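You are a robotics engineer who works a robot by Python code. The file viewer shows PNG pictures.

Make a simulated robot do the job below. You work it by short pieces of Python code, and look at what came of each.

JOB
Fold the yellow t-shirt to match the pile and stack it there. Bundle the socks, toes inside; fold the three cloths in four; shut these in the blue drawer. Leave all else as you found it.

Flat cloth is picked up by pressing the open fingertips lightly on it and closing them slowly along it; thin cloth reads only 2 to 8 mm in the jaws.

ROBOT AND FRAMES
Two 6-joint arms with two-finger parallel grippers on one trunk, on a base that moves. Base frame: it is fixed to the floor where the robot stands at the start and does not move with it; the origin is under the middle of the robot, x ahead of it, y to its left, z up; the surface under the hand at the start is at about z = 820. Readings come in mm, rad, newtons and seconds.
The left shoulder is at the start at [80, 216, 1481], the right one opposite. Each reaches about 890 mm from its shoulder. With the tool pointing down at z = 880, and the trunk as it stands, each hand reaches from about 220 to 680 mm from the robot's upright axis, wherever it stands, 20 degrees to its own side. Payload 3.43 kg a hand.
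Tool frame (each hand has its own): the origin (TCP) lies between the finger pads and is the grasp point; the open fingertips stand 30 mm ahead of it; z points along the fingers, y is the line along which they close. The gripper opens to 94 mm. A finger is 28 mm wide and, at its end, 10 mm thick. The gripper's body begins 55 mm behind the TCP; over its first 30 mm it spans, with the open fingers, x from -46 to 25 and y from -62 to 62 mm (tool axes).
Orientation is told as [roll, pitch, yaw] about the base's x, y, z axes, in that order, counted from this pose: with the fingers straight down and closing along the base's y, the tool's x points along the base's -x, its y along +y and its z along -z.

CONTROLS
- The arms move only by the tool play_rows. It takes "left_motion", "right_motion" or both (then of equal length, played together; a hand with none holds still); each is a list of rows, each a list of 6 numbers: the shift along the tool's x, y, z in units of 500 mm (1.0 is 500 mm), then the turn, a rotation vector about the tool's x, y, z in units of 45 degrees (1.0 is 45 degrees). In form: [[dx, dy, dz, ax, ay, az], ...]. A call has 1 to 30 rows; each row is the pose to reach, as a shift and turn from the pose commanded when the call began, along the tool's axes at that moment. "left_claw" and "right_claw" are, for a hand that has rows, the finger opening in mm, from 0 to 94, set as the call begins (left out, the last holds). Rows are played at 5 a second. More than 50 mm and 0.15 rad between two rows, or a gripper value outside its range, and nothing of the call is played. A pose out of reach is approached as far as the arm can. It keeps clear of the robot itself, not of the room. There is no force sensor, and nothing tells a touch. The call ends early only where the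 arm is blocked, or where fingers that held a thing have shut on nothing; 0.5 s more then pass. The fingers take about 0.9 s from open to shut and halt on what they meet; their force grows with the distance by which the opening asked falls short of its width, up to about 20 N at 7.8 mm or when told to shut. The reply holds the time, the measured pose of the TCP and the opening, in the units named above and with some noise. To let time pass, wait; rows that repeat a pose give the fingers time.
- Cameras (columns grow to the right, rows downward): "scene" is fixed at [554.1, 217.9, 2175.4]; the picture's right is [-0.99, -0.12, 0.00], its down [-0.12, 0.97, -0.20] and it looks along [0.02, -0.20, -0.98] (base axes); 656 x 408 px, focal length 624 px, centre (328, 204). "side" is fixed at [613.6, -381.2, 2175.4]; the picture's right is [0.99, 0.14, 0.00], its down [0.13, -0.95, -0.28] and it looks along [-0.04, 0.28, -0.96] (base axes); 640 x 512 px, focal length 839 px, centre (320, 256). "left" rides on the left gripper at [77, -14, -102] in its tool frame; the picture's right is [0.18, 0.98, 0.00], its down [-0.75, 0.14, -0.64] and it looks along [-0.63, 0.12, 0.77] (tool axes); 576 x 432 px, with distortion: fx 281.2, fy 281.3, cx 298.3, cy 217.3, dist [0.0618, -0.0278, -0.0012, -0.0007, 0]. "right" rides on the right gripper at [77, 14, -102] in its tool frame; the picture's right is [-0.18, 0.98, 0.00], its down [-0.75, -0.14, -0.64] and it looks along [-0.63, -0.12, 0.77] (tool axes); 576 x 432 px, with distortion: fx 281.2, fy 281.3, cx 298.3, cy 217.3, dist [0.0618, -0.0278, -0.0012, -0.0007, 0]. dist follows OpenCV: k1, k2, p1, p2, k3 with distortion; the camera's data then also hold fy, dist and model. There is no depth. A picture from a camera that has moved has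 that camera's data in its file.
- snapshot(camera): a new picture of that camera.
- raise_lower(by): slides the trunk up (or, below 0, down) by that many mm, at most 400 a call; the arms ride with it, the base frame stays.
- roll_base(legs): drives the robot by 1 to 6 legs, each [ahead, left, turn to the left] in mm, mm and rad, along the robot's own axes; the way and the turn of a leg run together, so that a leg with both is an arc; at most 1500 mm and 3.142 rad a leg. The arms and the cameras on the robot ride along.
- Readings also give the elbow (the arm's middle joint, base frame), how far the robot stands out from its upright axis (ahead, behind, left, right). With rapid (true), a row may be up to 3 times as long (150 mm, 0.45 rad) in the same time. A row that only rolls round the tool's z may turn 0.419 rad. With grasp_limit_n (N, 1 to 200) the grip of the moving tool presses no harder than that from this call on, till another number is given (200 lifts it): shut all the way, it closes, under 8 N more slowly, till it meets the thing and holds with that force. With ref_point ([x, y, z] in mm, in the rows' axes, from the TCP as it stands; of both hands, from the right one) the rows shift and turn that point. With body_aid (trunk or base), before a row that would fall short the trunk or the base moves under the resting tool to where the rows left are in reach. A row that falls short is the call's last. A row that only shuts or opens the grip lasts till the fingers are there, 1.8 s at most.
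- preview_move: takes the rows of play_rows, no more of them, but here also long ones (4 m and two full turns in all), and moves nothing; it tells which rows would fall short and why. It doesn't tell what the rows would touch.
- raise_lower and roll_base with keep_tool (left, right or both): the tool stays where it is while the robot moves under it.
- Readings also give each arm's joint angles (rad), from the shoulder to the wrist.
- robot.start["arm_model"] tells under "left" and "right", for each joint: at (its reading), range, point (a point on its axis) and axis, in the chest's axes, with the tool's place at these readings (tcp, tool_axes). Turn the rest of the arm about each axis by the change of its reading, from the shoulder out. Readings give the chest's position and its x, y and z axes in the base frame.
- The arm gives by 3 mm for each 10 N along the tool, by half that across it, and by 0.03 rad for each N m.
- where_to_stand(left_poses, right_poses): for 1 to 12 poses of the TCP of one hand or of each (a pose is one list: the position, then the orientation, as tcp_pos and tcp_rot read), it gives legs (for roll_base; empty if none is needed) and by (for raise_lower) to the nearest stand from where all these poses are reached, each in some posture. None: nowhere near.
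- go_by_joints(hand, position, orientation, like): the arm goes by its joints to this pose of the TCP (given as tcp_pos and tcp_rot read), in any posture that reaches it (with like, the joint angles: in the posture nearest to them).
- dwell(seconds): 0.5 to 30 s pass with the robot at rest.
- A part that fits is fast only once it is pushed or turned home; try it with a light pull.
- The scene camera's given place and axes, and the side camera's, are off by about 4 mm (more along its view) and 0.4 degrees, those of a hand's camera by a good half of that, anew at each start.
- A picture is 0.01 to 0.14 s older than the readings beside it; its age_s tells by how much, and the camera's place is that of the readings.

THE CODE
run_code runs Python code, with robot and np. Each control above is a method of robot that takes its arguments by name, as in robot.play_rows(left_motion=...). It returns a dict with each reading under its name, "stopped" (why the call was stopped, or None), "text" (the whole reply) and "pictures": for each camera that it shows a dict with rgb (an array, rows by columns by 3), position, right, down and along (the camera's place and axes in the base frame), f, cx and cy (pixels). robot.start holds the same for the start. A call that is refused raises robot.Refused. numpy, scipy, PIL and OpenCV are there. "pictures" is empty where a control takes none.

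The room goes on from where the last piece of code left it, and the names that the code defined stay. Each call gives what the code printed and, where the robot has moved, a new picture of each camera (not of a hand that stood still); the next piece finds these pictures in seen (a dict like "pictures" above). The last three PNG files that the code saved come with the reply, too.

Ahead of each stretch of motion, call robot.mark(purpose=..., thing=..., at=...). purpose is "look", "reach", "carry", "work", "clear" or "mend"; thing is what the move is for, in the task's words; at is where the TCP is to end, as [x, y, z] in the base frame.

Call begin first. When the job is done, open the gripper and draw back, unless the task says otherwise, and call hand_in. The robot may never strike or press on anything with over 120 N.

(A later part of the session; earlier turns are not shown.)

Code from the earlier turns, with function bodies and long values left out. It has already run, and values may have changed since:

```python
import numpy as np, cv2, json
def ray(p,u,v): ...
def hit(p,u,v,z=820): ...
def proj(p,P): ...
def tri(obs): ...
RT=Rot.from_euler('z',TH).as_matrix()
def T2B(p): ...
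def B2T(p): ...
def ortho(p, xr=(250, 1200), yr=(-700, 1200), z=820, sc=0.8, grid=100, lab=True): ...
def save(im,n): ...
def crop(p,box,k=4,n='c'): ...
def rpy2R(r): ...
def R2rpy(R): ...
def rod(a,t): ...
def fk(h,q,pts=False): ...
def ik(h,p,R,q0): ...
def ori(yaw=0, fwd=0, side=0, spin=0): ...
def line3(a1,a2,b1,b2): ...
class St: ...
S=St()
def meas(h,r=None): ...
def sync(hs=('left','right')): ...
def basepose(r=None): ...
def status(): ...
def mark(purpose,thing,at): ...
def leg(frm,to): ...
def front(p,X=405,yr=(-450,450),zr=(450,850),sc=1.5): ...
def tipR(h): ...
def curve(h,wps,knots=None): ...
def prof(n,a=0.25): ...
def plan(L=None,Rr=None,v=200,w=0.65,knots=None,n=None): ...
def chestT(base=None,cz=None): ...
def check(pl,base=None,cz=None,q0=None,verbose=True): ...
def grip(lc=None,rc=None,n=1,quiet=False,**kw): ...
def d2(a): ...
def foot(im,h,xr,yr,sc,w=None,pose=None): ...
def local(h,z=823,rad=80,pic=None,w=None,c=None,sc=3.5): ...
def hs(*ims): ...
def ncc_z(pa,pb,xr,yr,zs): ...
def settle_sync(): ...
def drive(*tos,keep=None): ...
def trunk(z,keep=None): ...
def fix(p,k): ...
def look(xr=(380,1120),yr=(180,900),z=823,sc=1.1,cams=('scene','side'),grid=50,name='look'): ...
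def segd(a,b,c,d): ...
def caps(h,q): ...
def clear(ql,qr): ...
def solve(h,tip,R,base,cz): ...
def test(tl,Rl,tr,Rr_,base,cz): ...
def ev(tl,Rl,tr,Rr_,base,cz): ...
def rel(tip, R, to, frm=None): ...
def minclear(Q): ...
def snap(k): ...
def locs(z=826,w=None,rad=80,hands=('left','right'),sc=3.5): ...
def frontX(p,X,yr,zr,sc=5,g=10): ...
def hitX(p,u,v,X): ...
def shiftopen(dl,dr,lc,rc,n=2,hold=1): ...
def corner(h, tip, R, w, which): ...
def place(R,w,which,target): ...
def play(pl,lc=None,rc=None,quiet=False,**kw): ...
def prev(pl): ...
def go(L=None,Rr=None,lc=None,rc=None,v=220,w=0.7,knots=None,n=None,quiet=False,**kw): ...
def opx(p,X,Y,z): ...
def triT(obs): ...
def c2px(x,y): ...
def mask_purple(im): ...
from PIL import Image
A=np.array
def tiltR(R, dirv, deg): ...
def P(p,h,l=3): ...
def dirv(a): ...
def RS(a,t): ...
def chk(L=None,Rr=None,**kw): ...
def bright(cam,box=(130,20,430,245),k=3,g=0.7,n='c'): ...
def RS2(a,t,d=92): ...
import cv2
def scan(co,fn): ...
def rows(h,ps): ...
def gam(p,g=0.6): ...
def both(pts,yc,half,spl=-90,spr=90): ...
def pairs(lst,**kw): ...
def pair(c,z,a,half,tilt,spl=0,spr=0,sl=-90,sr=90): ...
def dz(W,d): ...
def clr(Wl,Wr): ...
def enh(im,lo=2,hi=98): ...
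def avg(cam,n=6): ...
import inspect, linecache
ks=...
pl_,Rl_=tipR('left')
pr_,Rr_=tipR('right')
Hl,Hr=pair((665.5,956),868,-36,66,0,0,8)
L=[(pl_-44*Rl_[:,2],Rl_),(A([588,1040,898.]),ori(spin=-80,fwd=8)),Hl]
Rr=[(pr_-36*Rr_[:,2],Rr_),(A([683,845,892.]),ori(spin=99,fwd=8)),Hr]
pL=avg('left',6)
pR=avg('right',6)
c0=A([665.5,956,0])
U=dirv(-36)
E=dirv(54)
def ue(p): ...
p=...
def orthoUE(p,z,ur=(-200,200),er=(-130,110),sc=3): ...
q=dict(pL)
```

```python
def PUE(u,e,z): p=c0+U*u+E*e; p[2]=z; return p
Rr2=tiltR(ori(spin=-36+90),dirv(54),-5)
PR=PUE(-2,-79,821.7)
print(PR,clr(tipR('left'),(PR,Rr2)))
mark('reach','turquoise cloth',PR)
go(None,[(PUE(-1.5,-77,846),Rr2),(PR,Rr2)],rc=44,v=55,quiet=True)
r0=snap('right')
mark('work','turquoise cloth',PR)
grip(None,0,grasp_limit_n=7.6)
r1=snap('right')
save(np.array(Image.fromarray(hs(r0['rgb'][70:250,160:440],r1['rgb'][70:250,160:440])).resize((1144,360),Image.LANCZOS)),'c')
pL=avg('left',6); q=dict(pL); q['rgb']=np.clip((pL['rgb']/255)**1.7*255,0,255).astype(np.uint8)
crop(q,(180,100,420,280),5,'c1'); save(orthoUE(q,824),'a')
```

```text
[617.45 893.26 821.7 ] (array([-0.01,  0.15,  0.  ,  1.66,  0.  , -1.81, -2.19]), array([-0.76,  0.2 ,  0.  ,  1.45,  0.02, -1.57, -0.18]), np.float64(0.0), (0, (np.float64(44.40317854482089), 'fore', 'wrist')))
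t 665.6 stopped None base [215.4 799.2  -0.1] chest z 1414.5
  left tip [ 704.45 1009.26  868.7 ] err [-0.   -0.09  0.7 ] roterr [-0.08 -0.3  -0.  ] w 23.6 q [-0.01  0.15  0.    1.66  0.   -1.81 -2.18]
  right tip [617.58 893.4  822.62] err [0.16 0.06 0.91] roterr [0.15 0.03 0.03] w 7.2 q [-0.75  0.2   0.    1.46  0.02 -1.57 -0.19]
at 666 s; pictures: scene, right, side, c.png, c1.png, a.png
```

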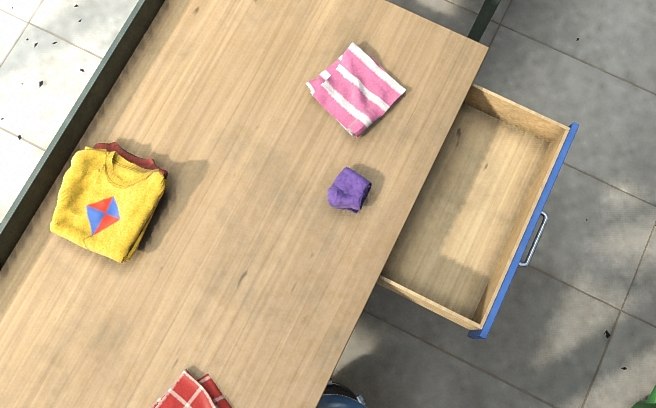

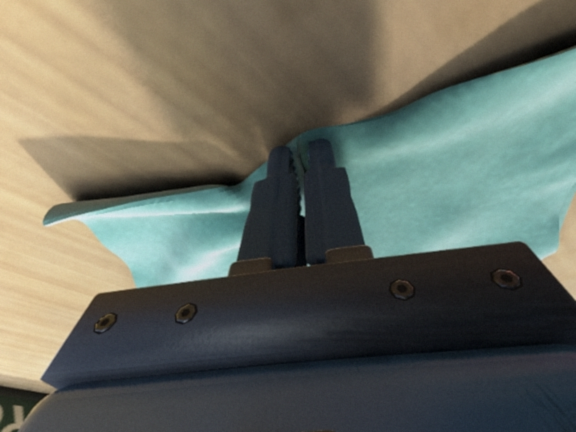

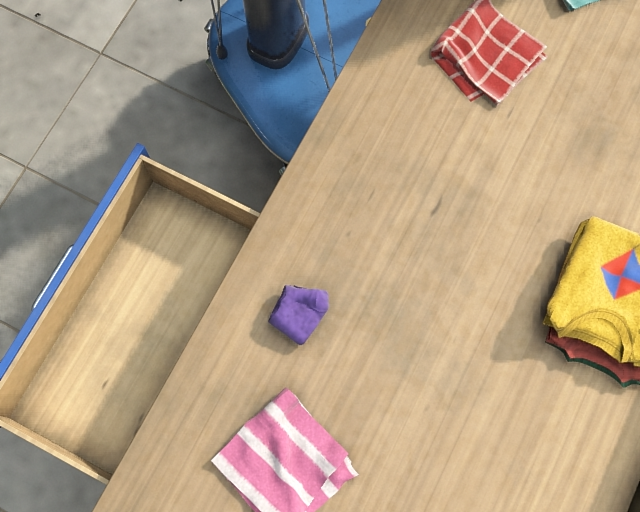

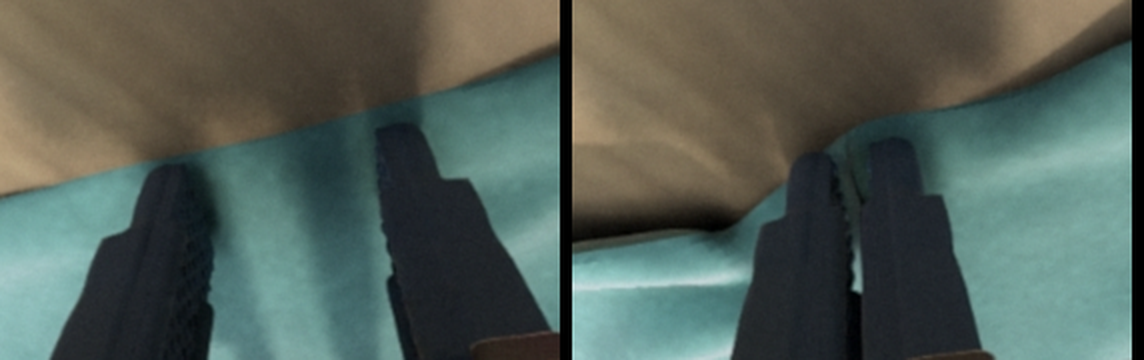

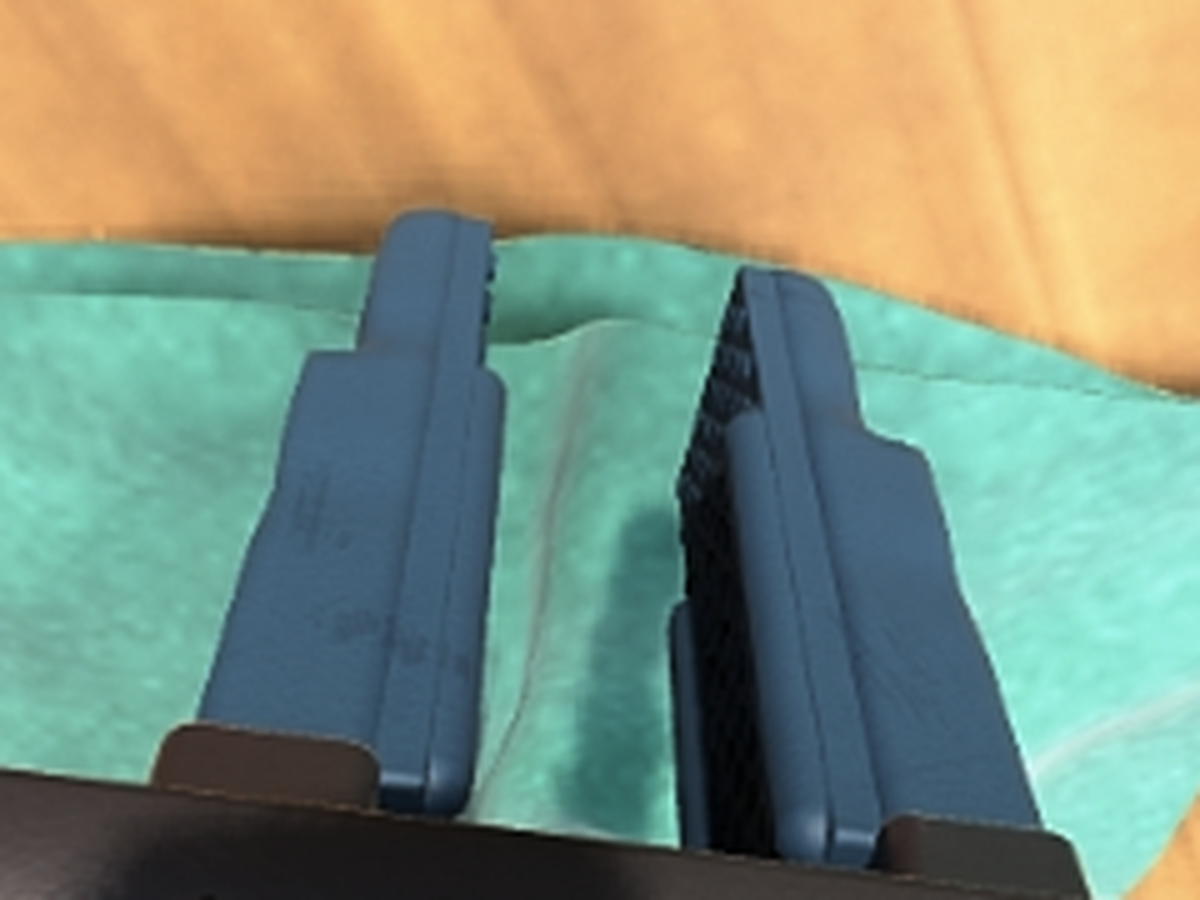

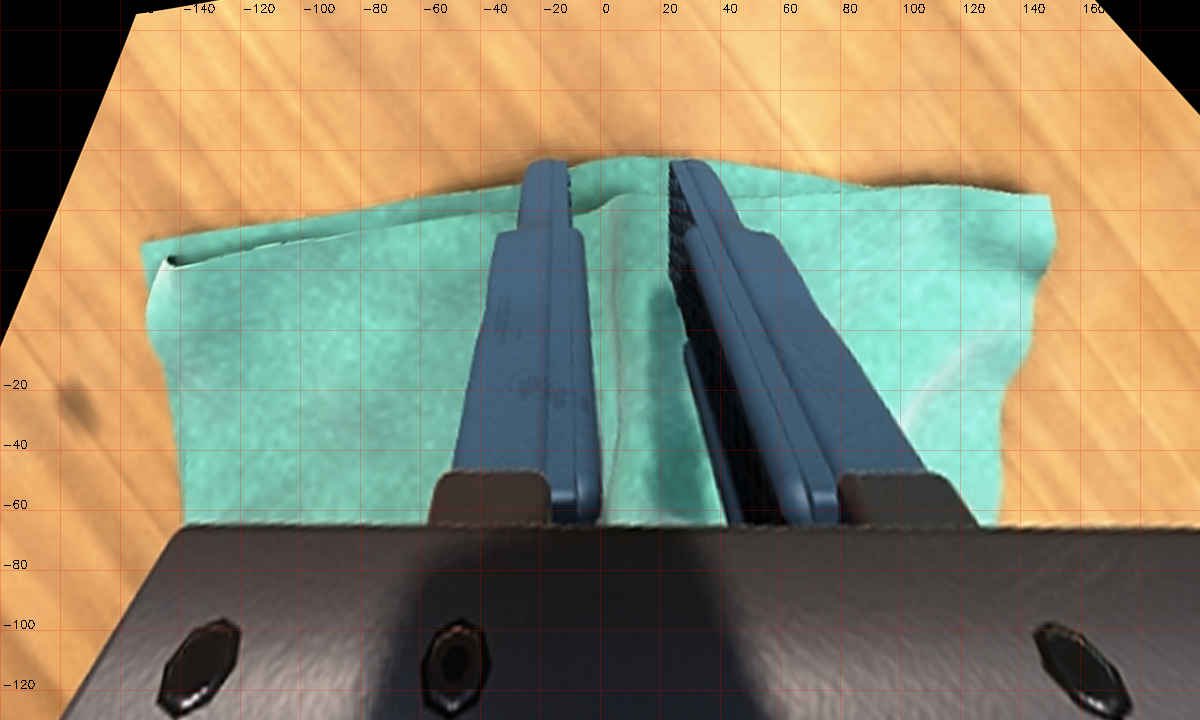

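```python
Rr3=tiltR(ori(spin=-36+90),dirv(54),-10)
PR3=A([PR[0],PR[1],824.0])
Rl2=ori(spin=-36-90)
PL=PUE(0,27.5,820.7)
L=[(PUE(0,34,846),Rl2),(PL,Rl2)]
assert chk(L,[(PR3,Rr3)],v=60)
mark('reach','turquoise cloth',PL)
go(L,[(PR3,Rr3)],lc=40,rc=0,v=60,grasp_limit_n=200)
bright('left',box=(180,90,420,260),k=4,g=1.6,n='c0')
bright('right',box=(200,90,420,260),k=4,g=0.7,n='c1')
```

```text
left n 7 maxerr 0.0 bad [] 
   qmin [-0.09  0.09  0.    1.6   0.   -1.81 -2.17] qmax [-0.02  0.14  0.    1.68  0.   -1.68 -2.11] maxstep 0.03
right n 7 maxerr 0.0 bad [] 
   qmin [-0.76  0.14  0.    1.46  0.02 -1.56 -0.19] qmax [-0.75  0.19  0.    1.53  0.03 -1.5  -0.19] maxstep 0.01
True (4, (np.float64(30.299032680608406), 'fore', 'wrist'))
t 667.4 stopped None base [215.3 799.3  -0.1] chest z 1414.6
  left tip [681.89 977.86 822.5 ] err [ 0.05 -0.38  1.8 ] roterr [-0.03 -0.33 -0.  ] w 39.6 q [-0.1   0.09  0.    1.6   0.   -1.68 -2.1 ]
  right tip [617.05 892.62 824.05] err [-0.43 -0.6   0.06] roterr [-0.09 -0.07  0.06] w 5.2 q [-0.74  0.14  0.    1.53  0.03 -1.5  -0.2 ]
at 667 s; pictures: scene, right, left, side, c0.png, c1.png
```

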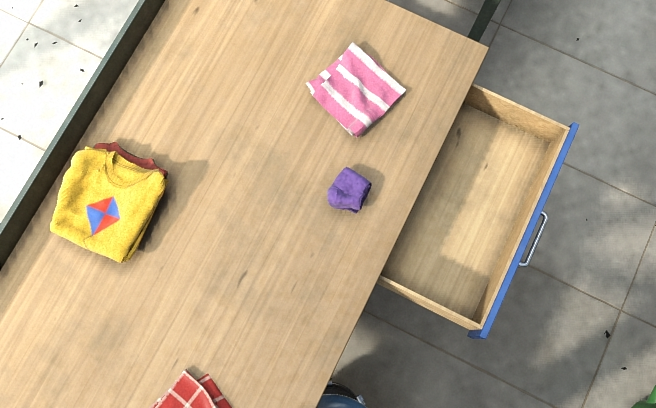

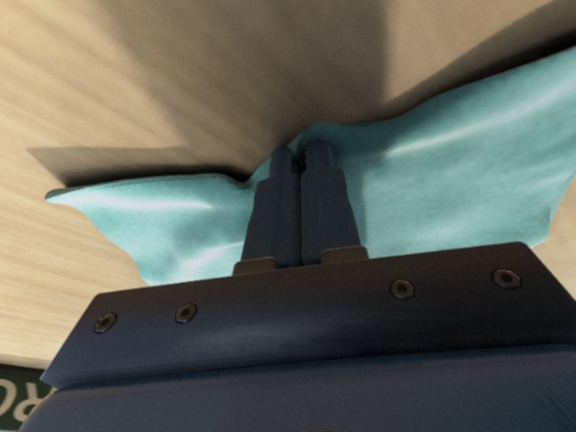

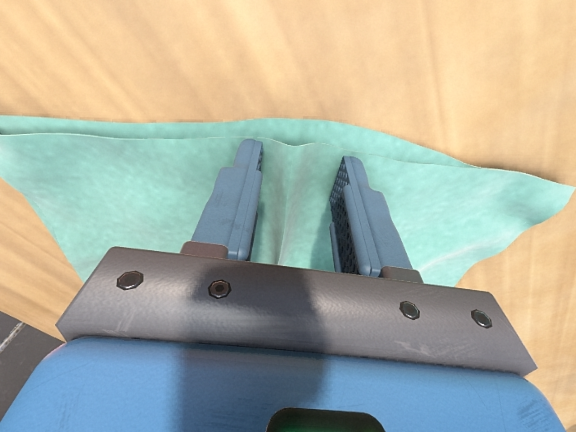

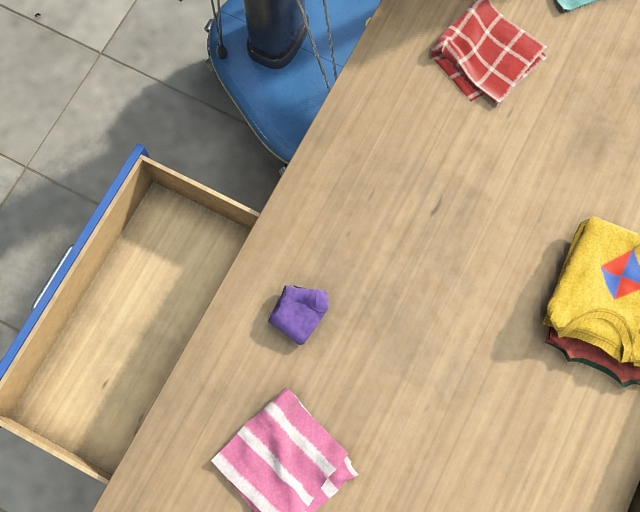

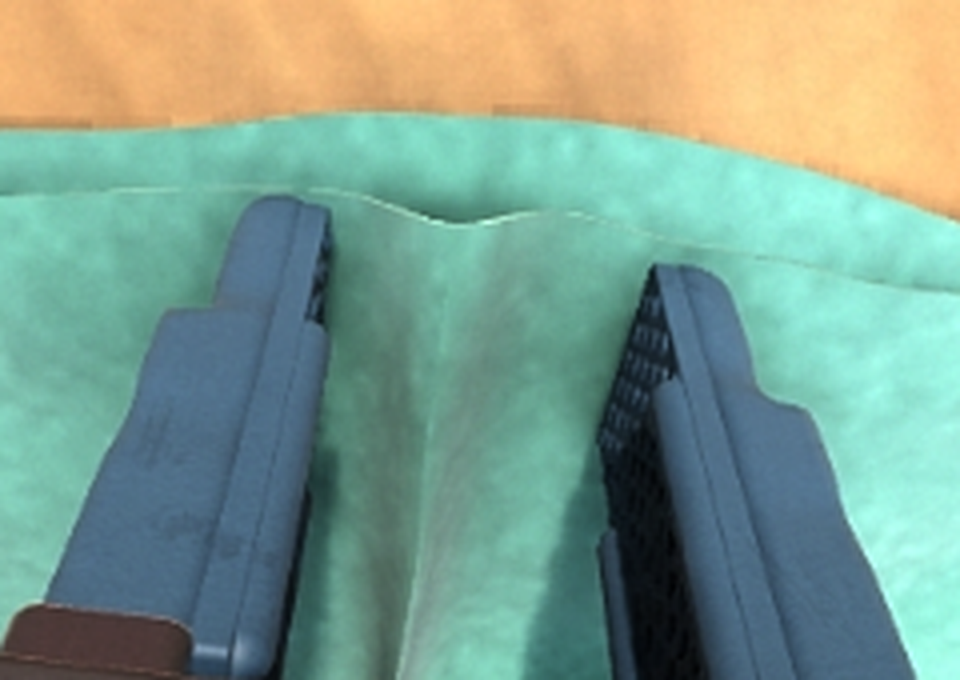

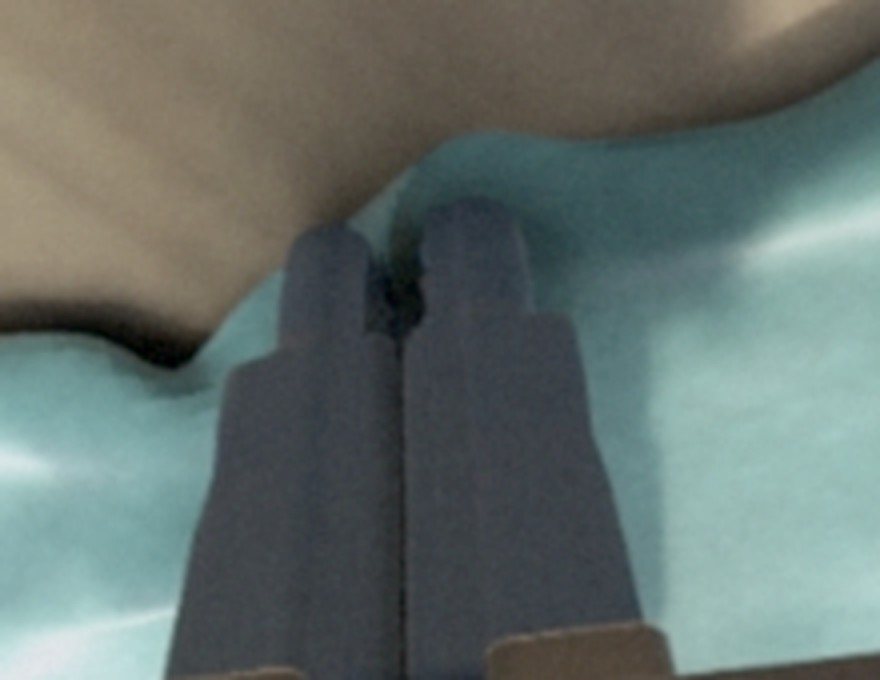

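```python
mark('work','turquoise cloth',PL)
grip(0,None,grasp_limit_n=7.6)
bright('left',box=(220,95,400,240),k=6,g=1.3,n='c0')
pL=avg('left',6); q=dict(pL); q['rgb']=np.clip((pL['rgb']/255)**1.7*255,0,255).astype(np.uint8)
save(orthoUE(q,824),'a')
```

```text
t 670.6 stopped None base [215.3 799.3  -0.1] chest z 1414.5
  left tip [682.33 977.49 822.4 ] err [ 0.53 -0.84  1.7 ] roterr [ 0.16 -0.26  0.11] w 2.4 q [-0.1   0.09  0.    1.59 -0.   -1.68 -2.1 ]
  right tip [617.13 892.63 823.95] err [-0.33 -0.56 -0.04] roterr [-0.14 -0.04  0.06] w 5.2 q [-0.74  0.14  0.    1.53  0.03 -1.5  -0.2 ]
at 671 s; pictures: scene, left, side, c0.png, a.png
```

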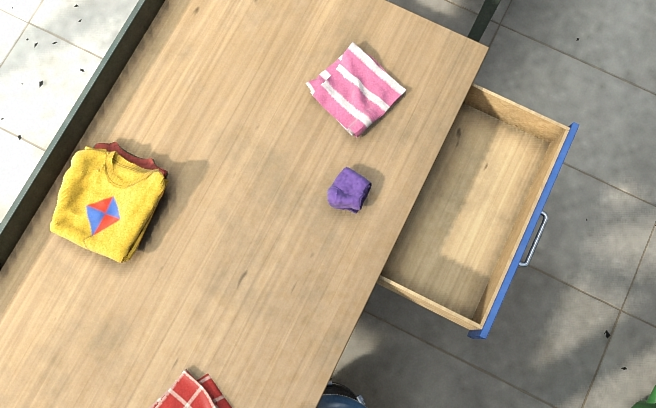

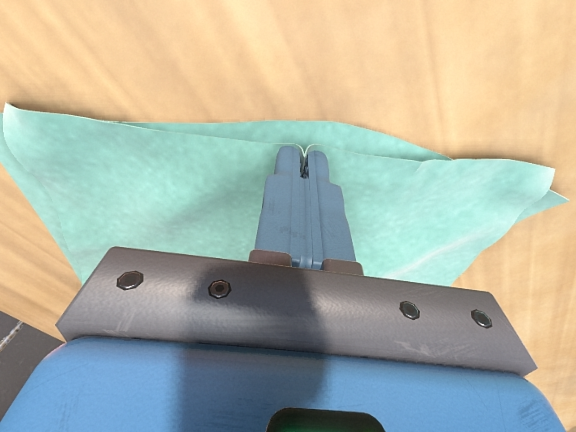

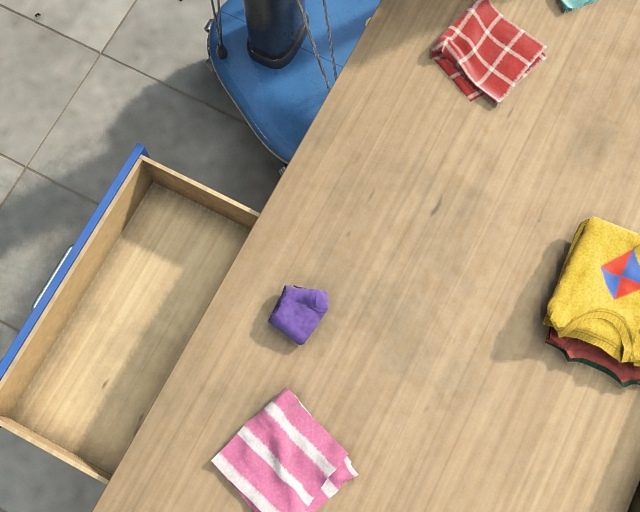

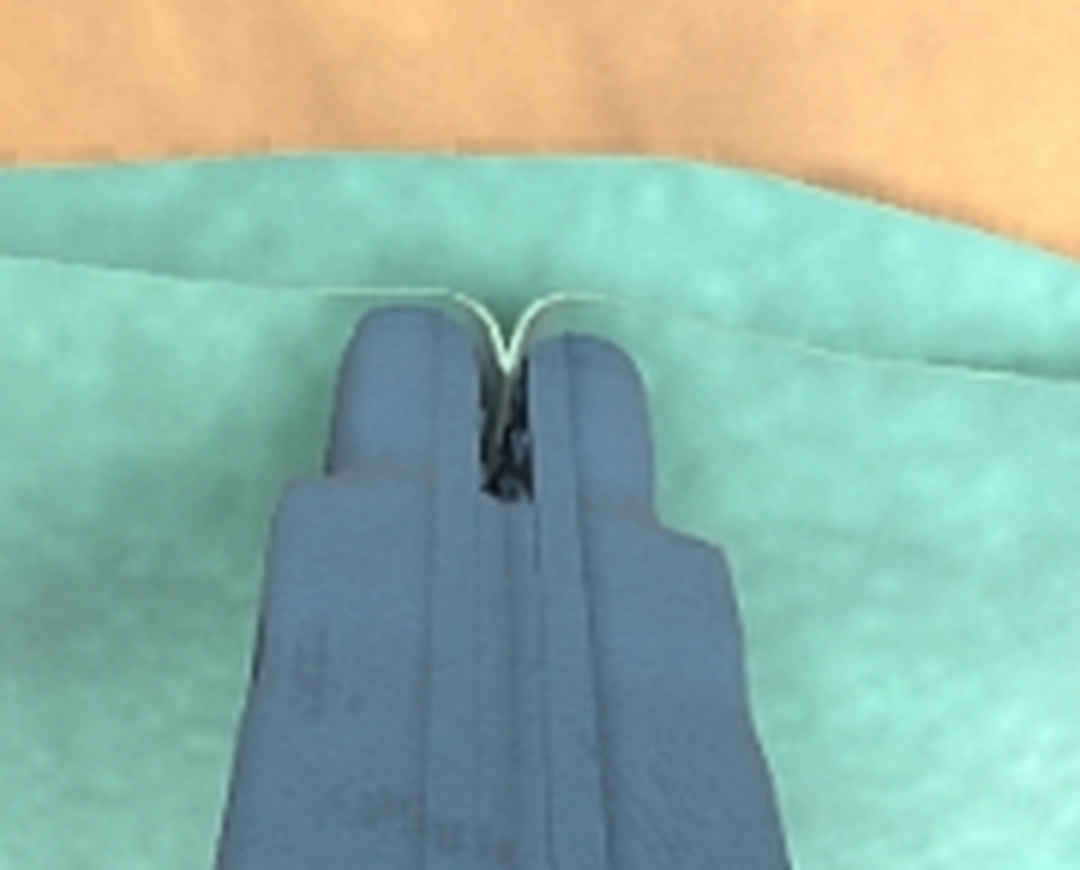

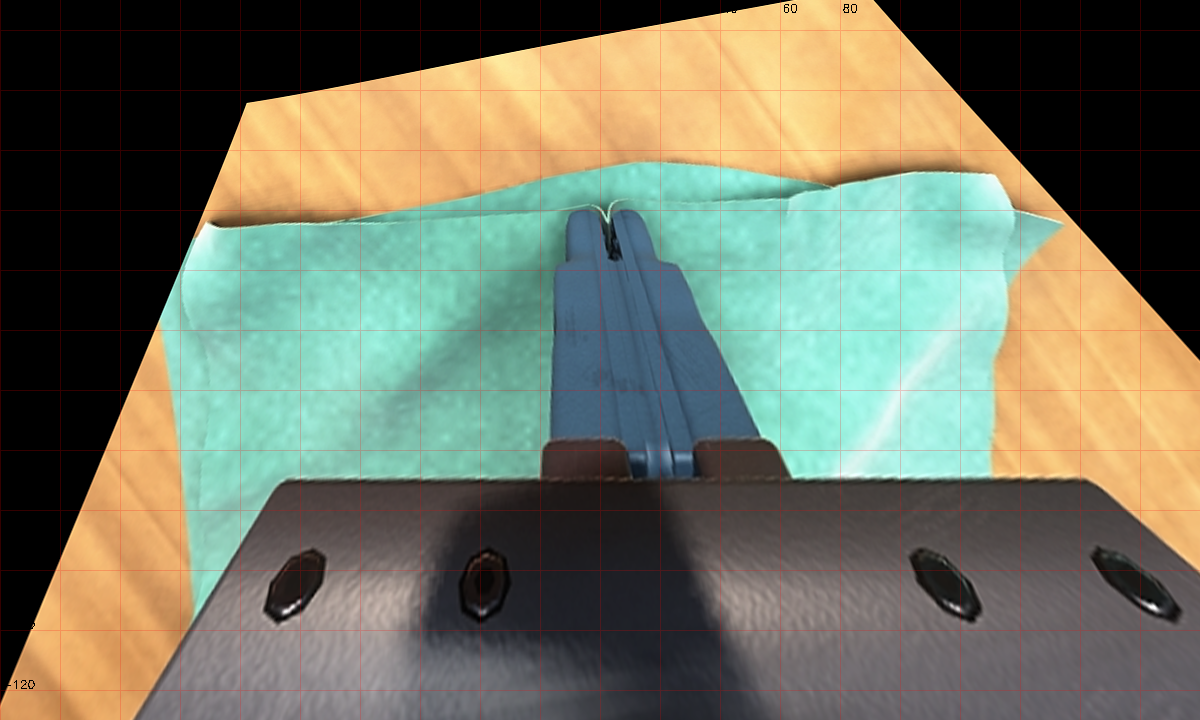

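```python
Rl3=tiltR(ori(spin=-32-90),dirv(58),18)
hz=14*np.sin(np.radians(18))
PLh=PUE(0,34,821+hz+9)
print(clr((PUE(0,34,820.3+hz),Rl3),tipR('right')))
mark('mend','turquoise cloth (only the top layer was caught)',PLh)
grip(42,None,grasp_limit_n=7.6,quiet=True)
go([(PUE(0,29,829),tiltR(ori(spin=-35-90),dirv(55),5)),(PLh,Rl3)],None,v=60,w=0.5)
bright('left',box=(180,60,420,230),k=5,g=1.6,n='c0')
pL=avg('left',6); q=dict(pL); q['rgb']=np.clip((pL['rgb']/255)**1.7*255,0,255).astype(np.uint8)
save(orthoUE(q,822.5,ur=(-80,80),er=(0,90),sc=7),'a')
```

```text
(array([ 0.07,  0.21,  0.  ,  1.42,  0.26, -1.81, -2.16]), array([-0.75,  0.14,  0.  ,  1.53,  0.03, -1.5 , -0.19]), np.float64(0.0), (0, (np.float64(66.72514535526662), 'body', 'body')))
t 672.6 stopped None base [215.4 799.2  -0.1] chest z 1414.5
  left tip [686.18 983.54 834.95] err [ 0.69 -0.04  0.64] roterr [0.16 0.03 0.09] w 42.4 q [ 0.07  0.21  0.    1.45  0.26 -1.84 -2.15]
  right tip [617.35 892.6  823.95] err [-0.11 -0.59 -0.04] roterr [-0.14 -0.04  0.06] w 5.2 q [-0.74  0.14  0.    1.53  0.03 -1.5  -0.2 ]
at 673 s; pictures: scene, left, side, c0.png, a.png
```

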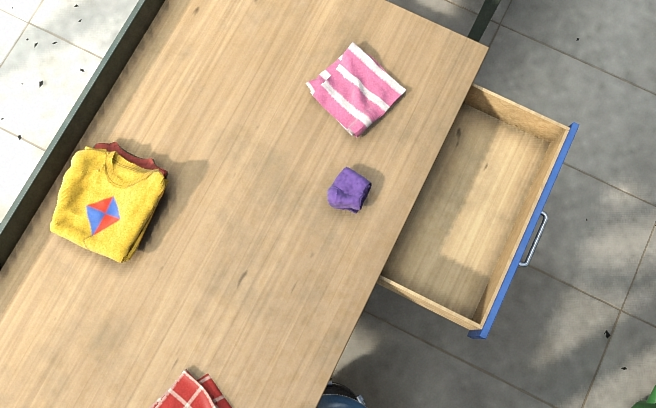

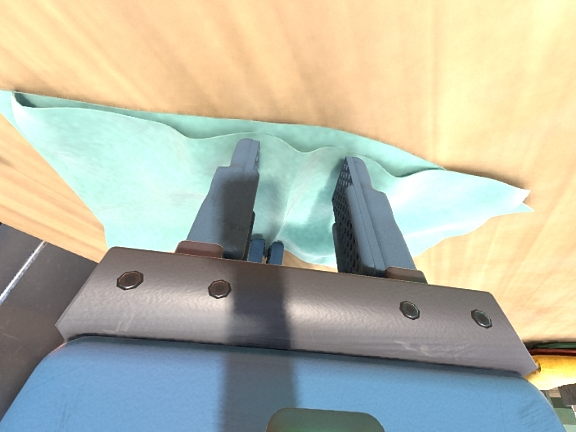

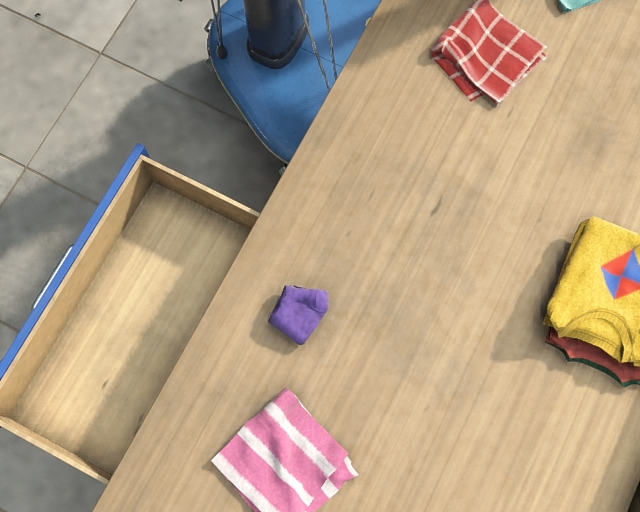

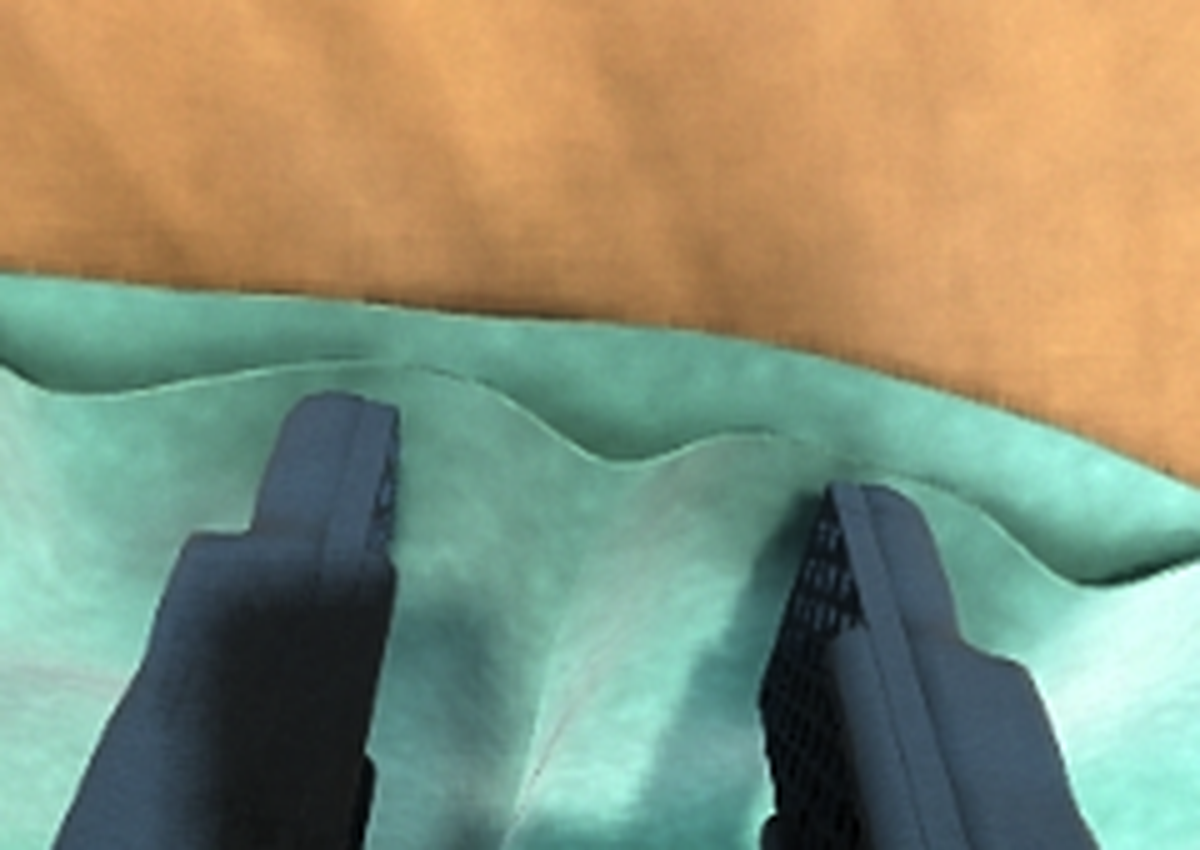

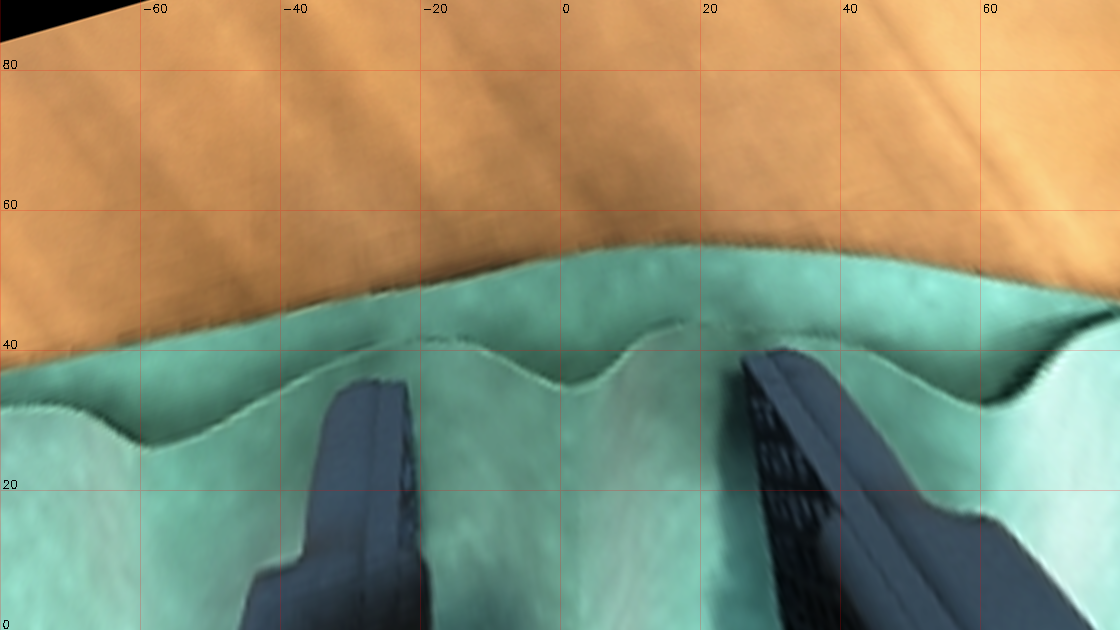

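```python
PL=PUE(0,36.3,819.8+hz)
mark('mend','turquoise cloth (pinch both layers)',PL)
go([(PL+A([0,0,5]),Rl3),(PL,Rl3)],None,n=4)
bright('left',box=(180,60,420,230),k=5,g=1.6,n='c0')
```

```text
t 673.7 stopped None base [215.4 799.2  -0.1] chest z 1414.6
  left tip [687.67 985.05 826.04] err [ 0.84 -0.42  1.94] roterr [ 0.21 -0.   -0.03] w 42.4 q [ 0.07  0.22  0.    1.41  0.26 -1.81 -2.16]
  right tip [617.18 892.56 823.95] err [-0.3  -0.66 -0.04] roterr [-0.09 -0.07  0.06] w 5.2 q [-0.74  0.14  0.    1.53  0.03 -1.5  -0.2 ]
at 674 s; pictures: scene, left, side, c0.png
```

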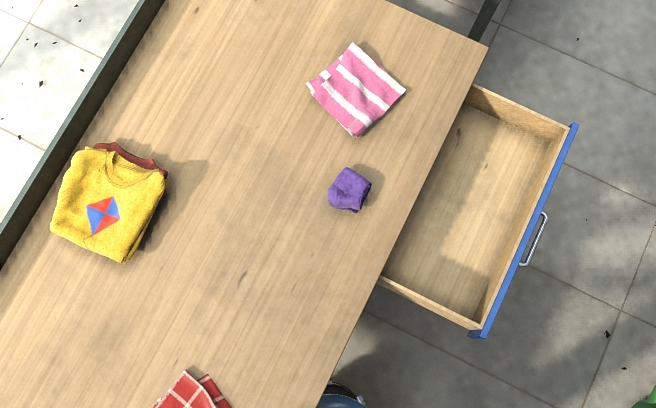

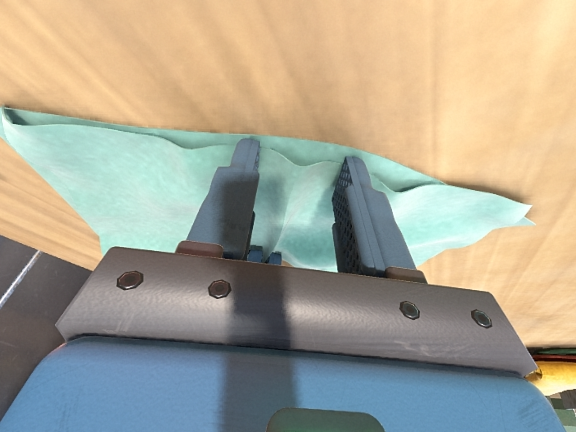

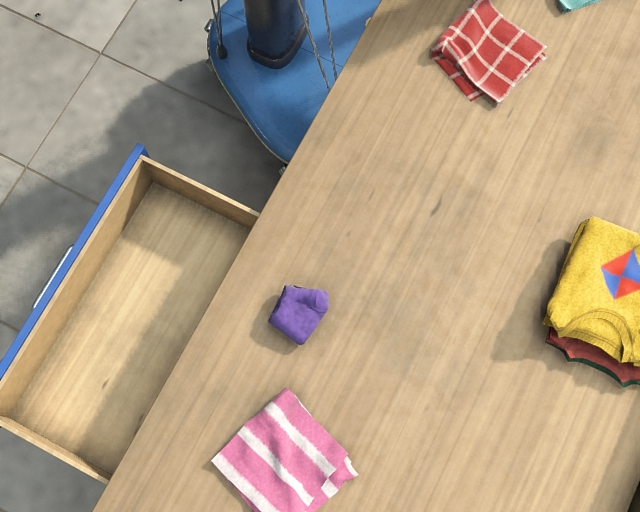

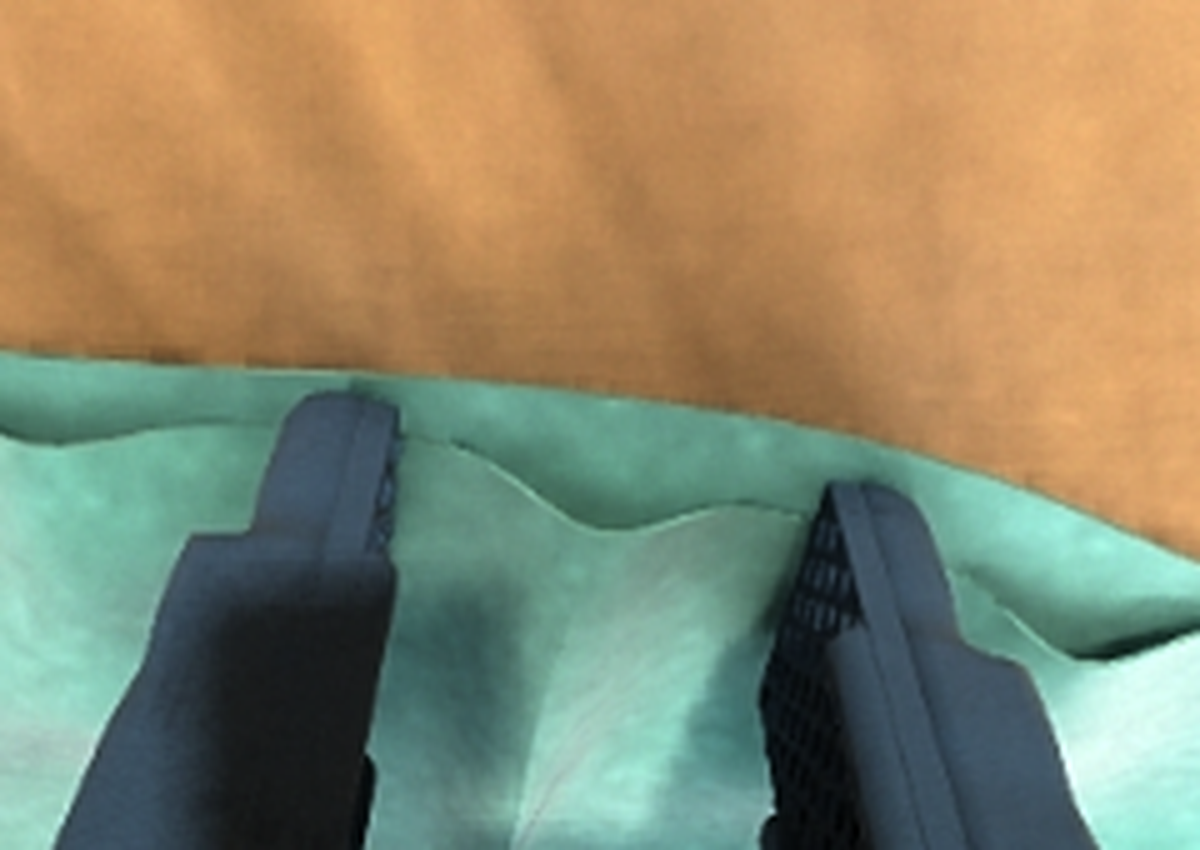

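```python
grip(0,None,grasp_limit_n=7.6)
bright('left',box=(220,95,400,240),k=6,g=1.3,n='c0')
pL=avg('left',6); q=dict(pL); q['rgb']=np.clip((pL['rgb']/255)**1.7*255,0,255).astype(np.uint8)
save(orthoUE(q,824),'a')
```

```text
t 676.9 stopped None base [215.4 799.2  -0.1] chest z 1414.6
  left tip [687.59 984.99 825.97] err [ 0.71 -0.36  1.84] roterr [-0.05 -0.1  -0.07] w 3.2 q [ 0.07  0.22  0.    1.41  0.26 -1.81 -2.16]
  right tip [617.15 892.66 823.95] err [-0.33 -0.56 -0.04] roterr [-0.09 -0.07  0.06] w 5.2 q [-0.74  0.14  0.    1.53  0.03 -1.5  -0.2 ]
at 677 s; pictures: scene, left, side, c0.png, a.png
```

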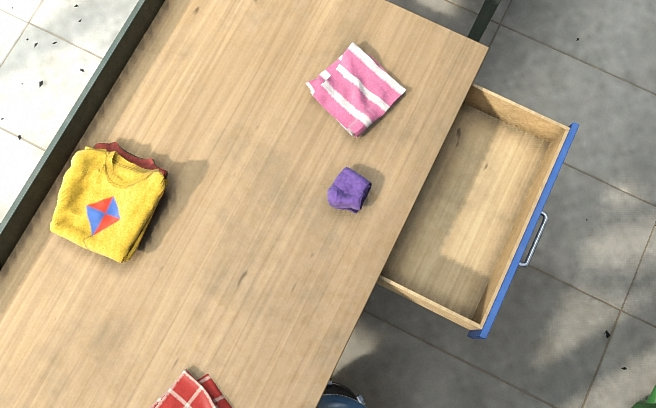

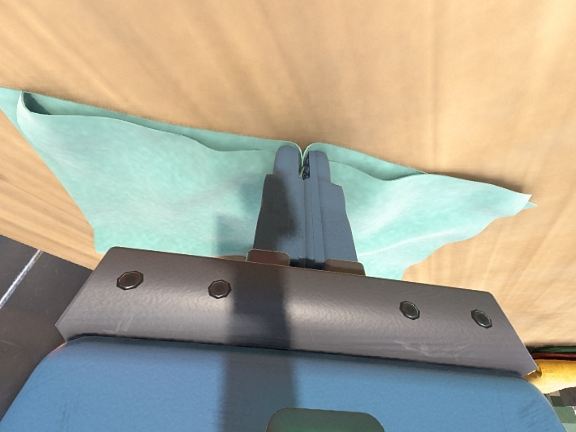

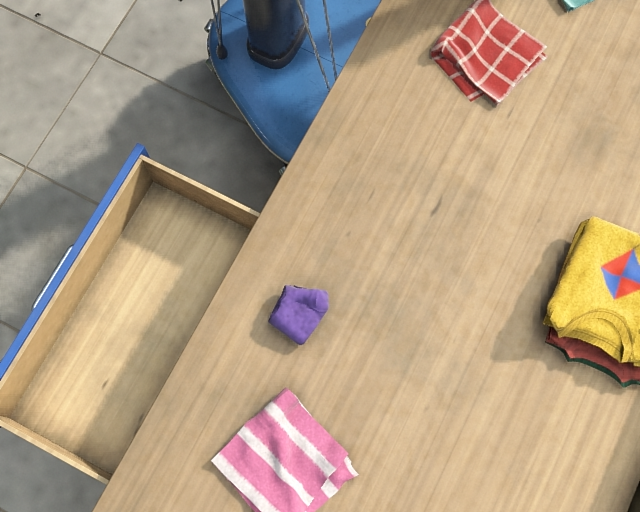

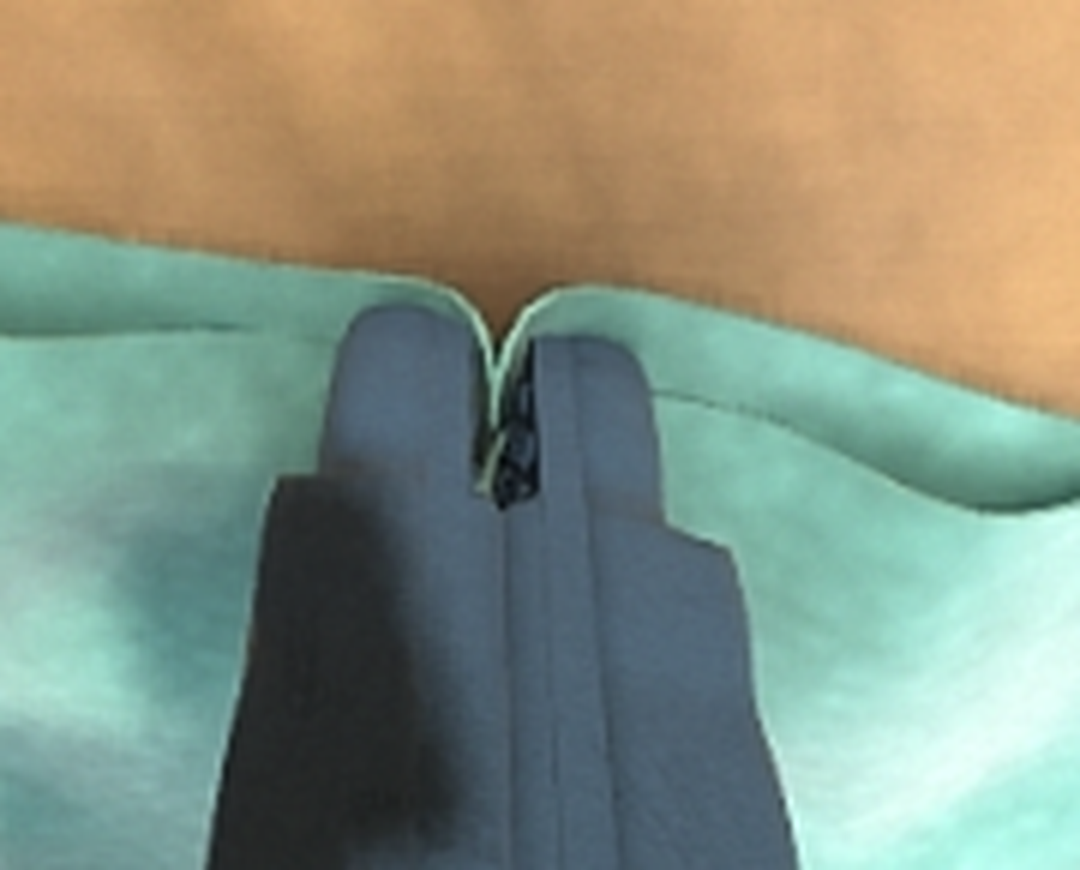

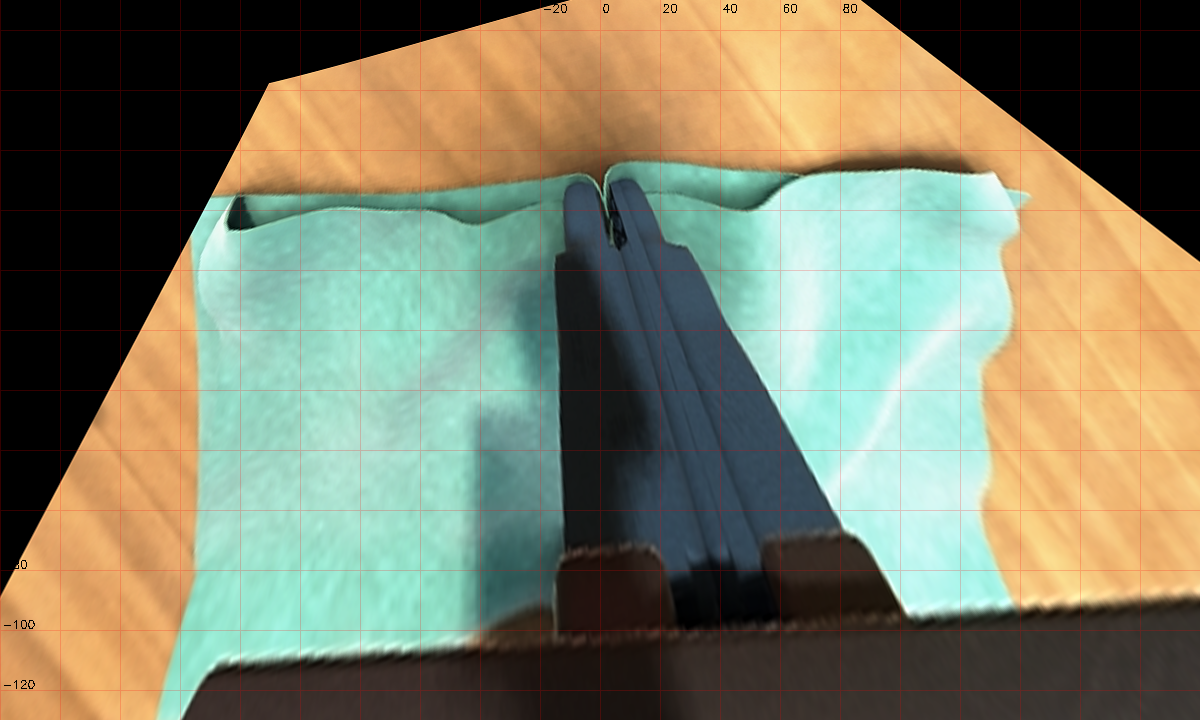

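```python
tl,Rl0=tipR('left'); tr,Rr0=tipR('right'); cm=(tl+tr)/2; print(cm,np.linalg.norm(tl-tr))
up=[((cm[0],cm[1]),862,-35.5,57.5,1,18,10),((658,940),930,-30,57.3,5,17,10),((672,942),985,-16,57,10,16,10),((690,940),1005,0,57,14,15,10)]
L,Rr=pairs(up,sl=-87)
assert chk(L,Rr,v=120) and prev(plan(L,Rr,v=120))
mark('work','turquoise cloth',Rr[-1][0])
go(L,Rr,lc=0,rc=0,v=120,grasp_limit_n=200)
bright('left',box=(150,0,400,260),k=3,g=0.8,n='c1'); bright('right',box=(230,0,480,260),k=3,g=0.8,n='c2')
```

```text
[652.14 939.32 824.06] 115.31741384549329
left n 13 maxerr 15.8 bad [4, 5, 6, 7, 8, 9, 10, 11] 
   qmin [ 0.08  0.09  0.    1.44  0.26 -2.01 -2.16] qmax [ 0.15  0.21  0.    2.15  0.37 -1.83 -1.51] maxstep 0.09
right n 13 maxerr 0.0 bad [] 
   qmin [-0.76  0.14  0.    1.55 -0.05 -1.9  -0.94] qmax [-0.65  0.3   0.    1.88  0.03 -1.52 -0.19] maxstep 0.11
False (9, (np.float64(61.721317633771946), 'body', 'body'))
Traceback (most recent call last):
  File "code296", line 5, in <module>
    assert chk(L,Rr,v=120) and prev(plan(L,Rr,v=120))
           ^^^^^^^^^^^^^^^^^^^^^^^^^^^^^^^^^^^^^^^^^^
AssertionError
at 677 s; pictures: none, as the robot has not moved
```

```python
print({k:v for k,v in S.r.items() if 'stand' in k or 'ahead' in k or 'elbow' in k})
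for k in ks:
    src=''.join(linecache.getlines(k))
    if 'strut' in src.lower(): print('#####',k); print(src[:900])
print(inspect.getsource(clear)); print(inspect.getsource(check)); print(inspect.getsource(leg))
ps=avg('side',6); crop(ps,(190,0,400,190),5,'c')
```

```text
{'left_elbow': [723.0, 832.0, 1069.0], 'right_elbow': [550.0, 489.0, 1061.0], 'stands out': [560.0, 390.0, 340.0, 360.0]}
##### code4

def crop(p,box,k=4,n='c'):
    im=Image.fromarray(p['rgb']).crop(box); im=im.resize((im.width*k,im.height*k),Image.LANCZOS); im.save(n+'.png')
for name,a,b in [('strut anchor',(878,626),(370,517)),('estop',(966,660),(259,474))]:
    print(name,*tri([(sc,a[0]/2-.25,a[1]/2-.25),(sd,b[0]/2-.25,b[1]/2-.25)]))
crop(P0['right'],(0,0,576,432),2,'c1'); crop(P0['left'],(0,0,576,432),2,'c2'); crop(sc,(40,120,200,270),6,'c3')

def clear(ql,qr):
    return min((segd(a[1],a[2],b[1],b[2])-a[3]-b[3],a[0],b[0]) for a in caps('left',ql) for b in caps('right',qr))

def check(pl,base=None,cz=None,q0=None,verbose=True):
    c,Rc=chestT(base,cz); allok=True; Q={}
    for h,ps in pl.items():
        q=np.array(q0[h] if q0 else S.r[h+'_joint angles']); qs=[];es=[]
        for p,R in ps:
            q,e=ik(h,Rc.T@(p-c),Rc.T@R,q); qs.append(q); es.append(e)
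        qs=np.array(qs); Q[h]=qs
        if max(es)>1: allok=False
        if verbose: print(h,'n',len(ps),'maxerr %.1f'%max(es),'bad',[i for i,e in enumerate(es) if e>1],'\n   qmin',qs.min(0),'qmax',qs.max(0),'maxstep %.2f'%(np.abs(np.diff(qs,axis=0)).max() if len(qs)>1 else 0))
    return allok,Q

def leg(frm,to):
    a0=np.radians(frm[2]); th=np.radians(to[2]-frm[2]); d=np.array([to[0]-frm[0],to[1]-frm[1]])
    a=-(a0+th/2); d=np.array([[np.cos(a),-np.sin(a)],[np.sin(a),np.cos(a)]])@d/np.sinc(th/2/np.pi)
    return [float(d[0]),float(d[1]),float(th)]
at 677 s; pictures: c.png
```

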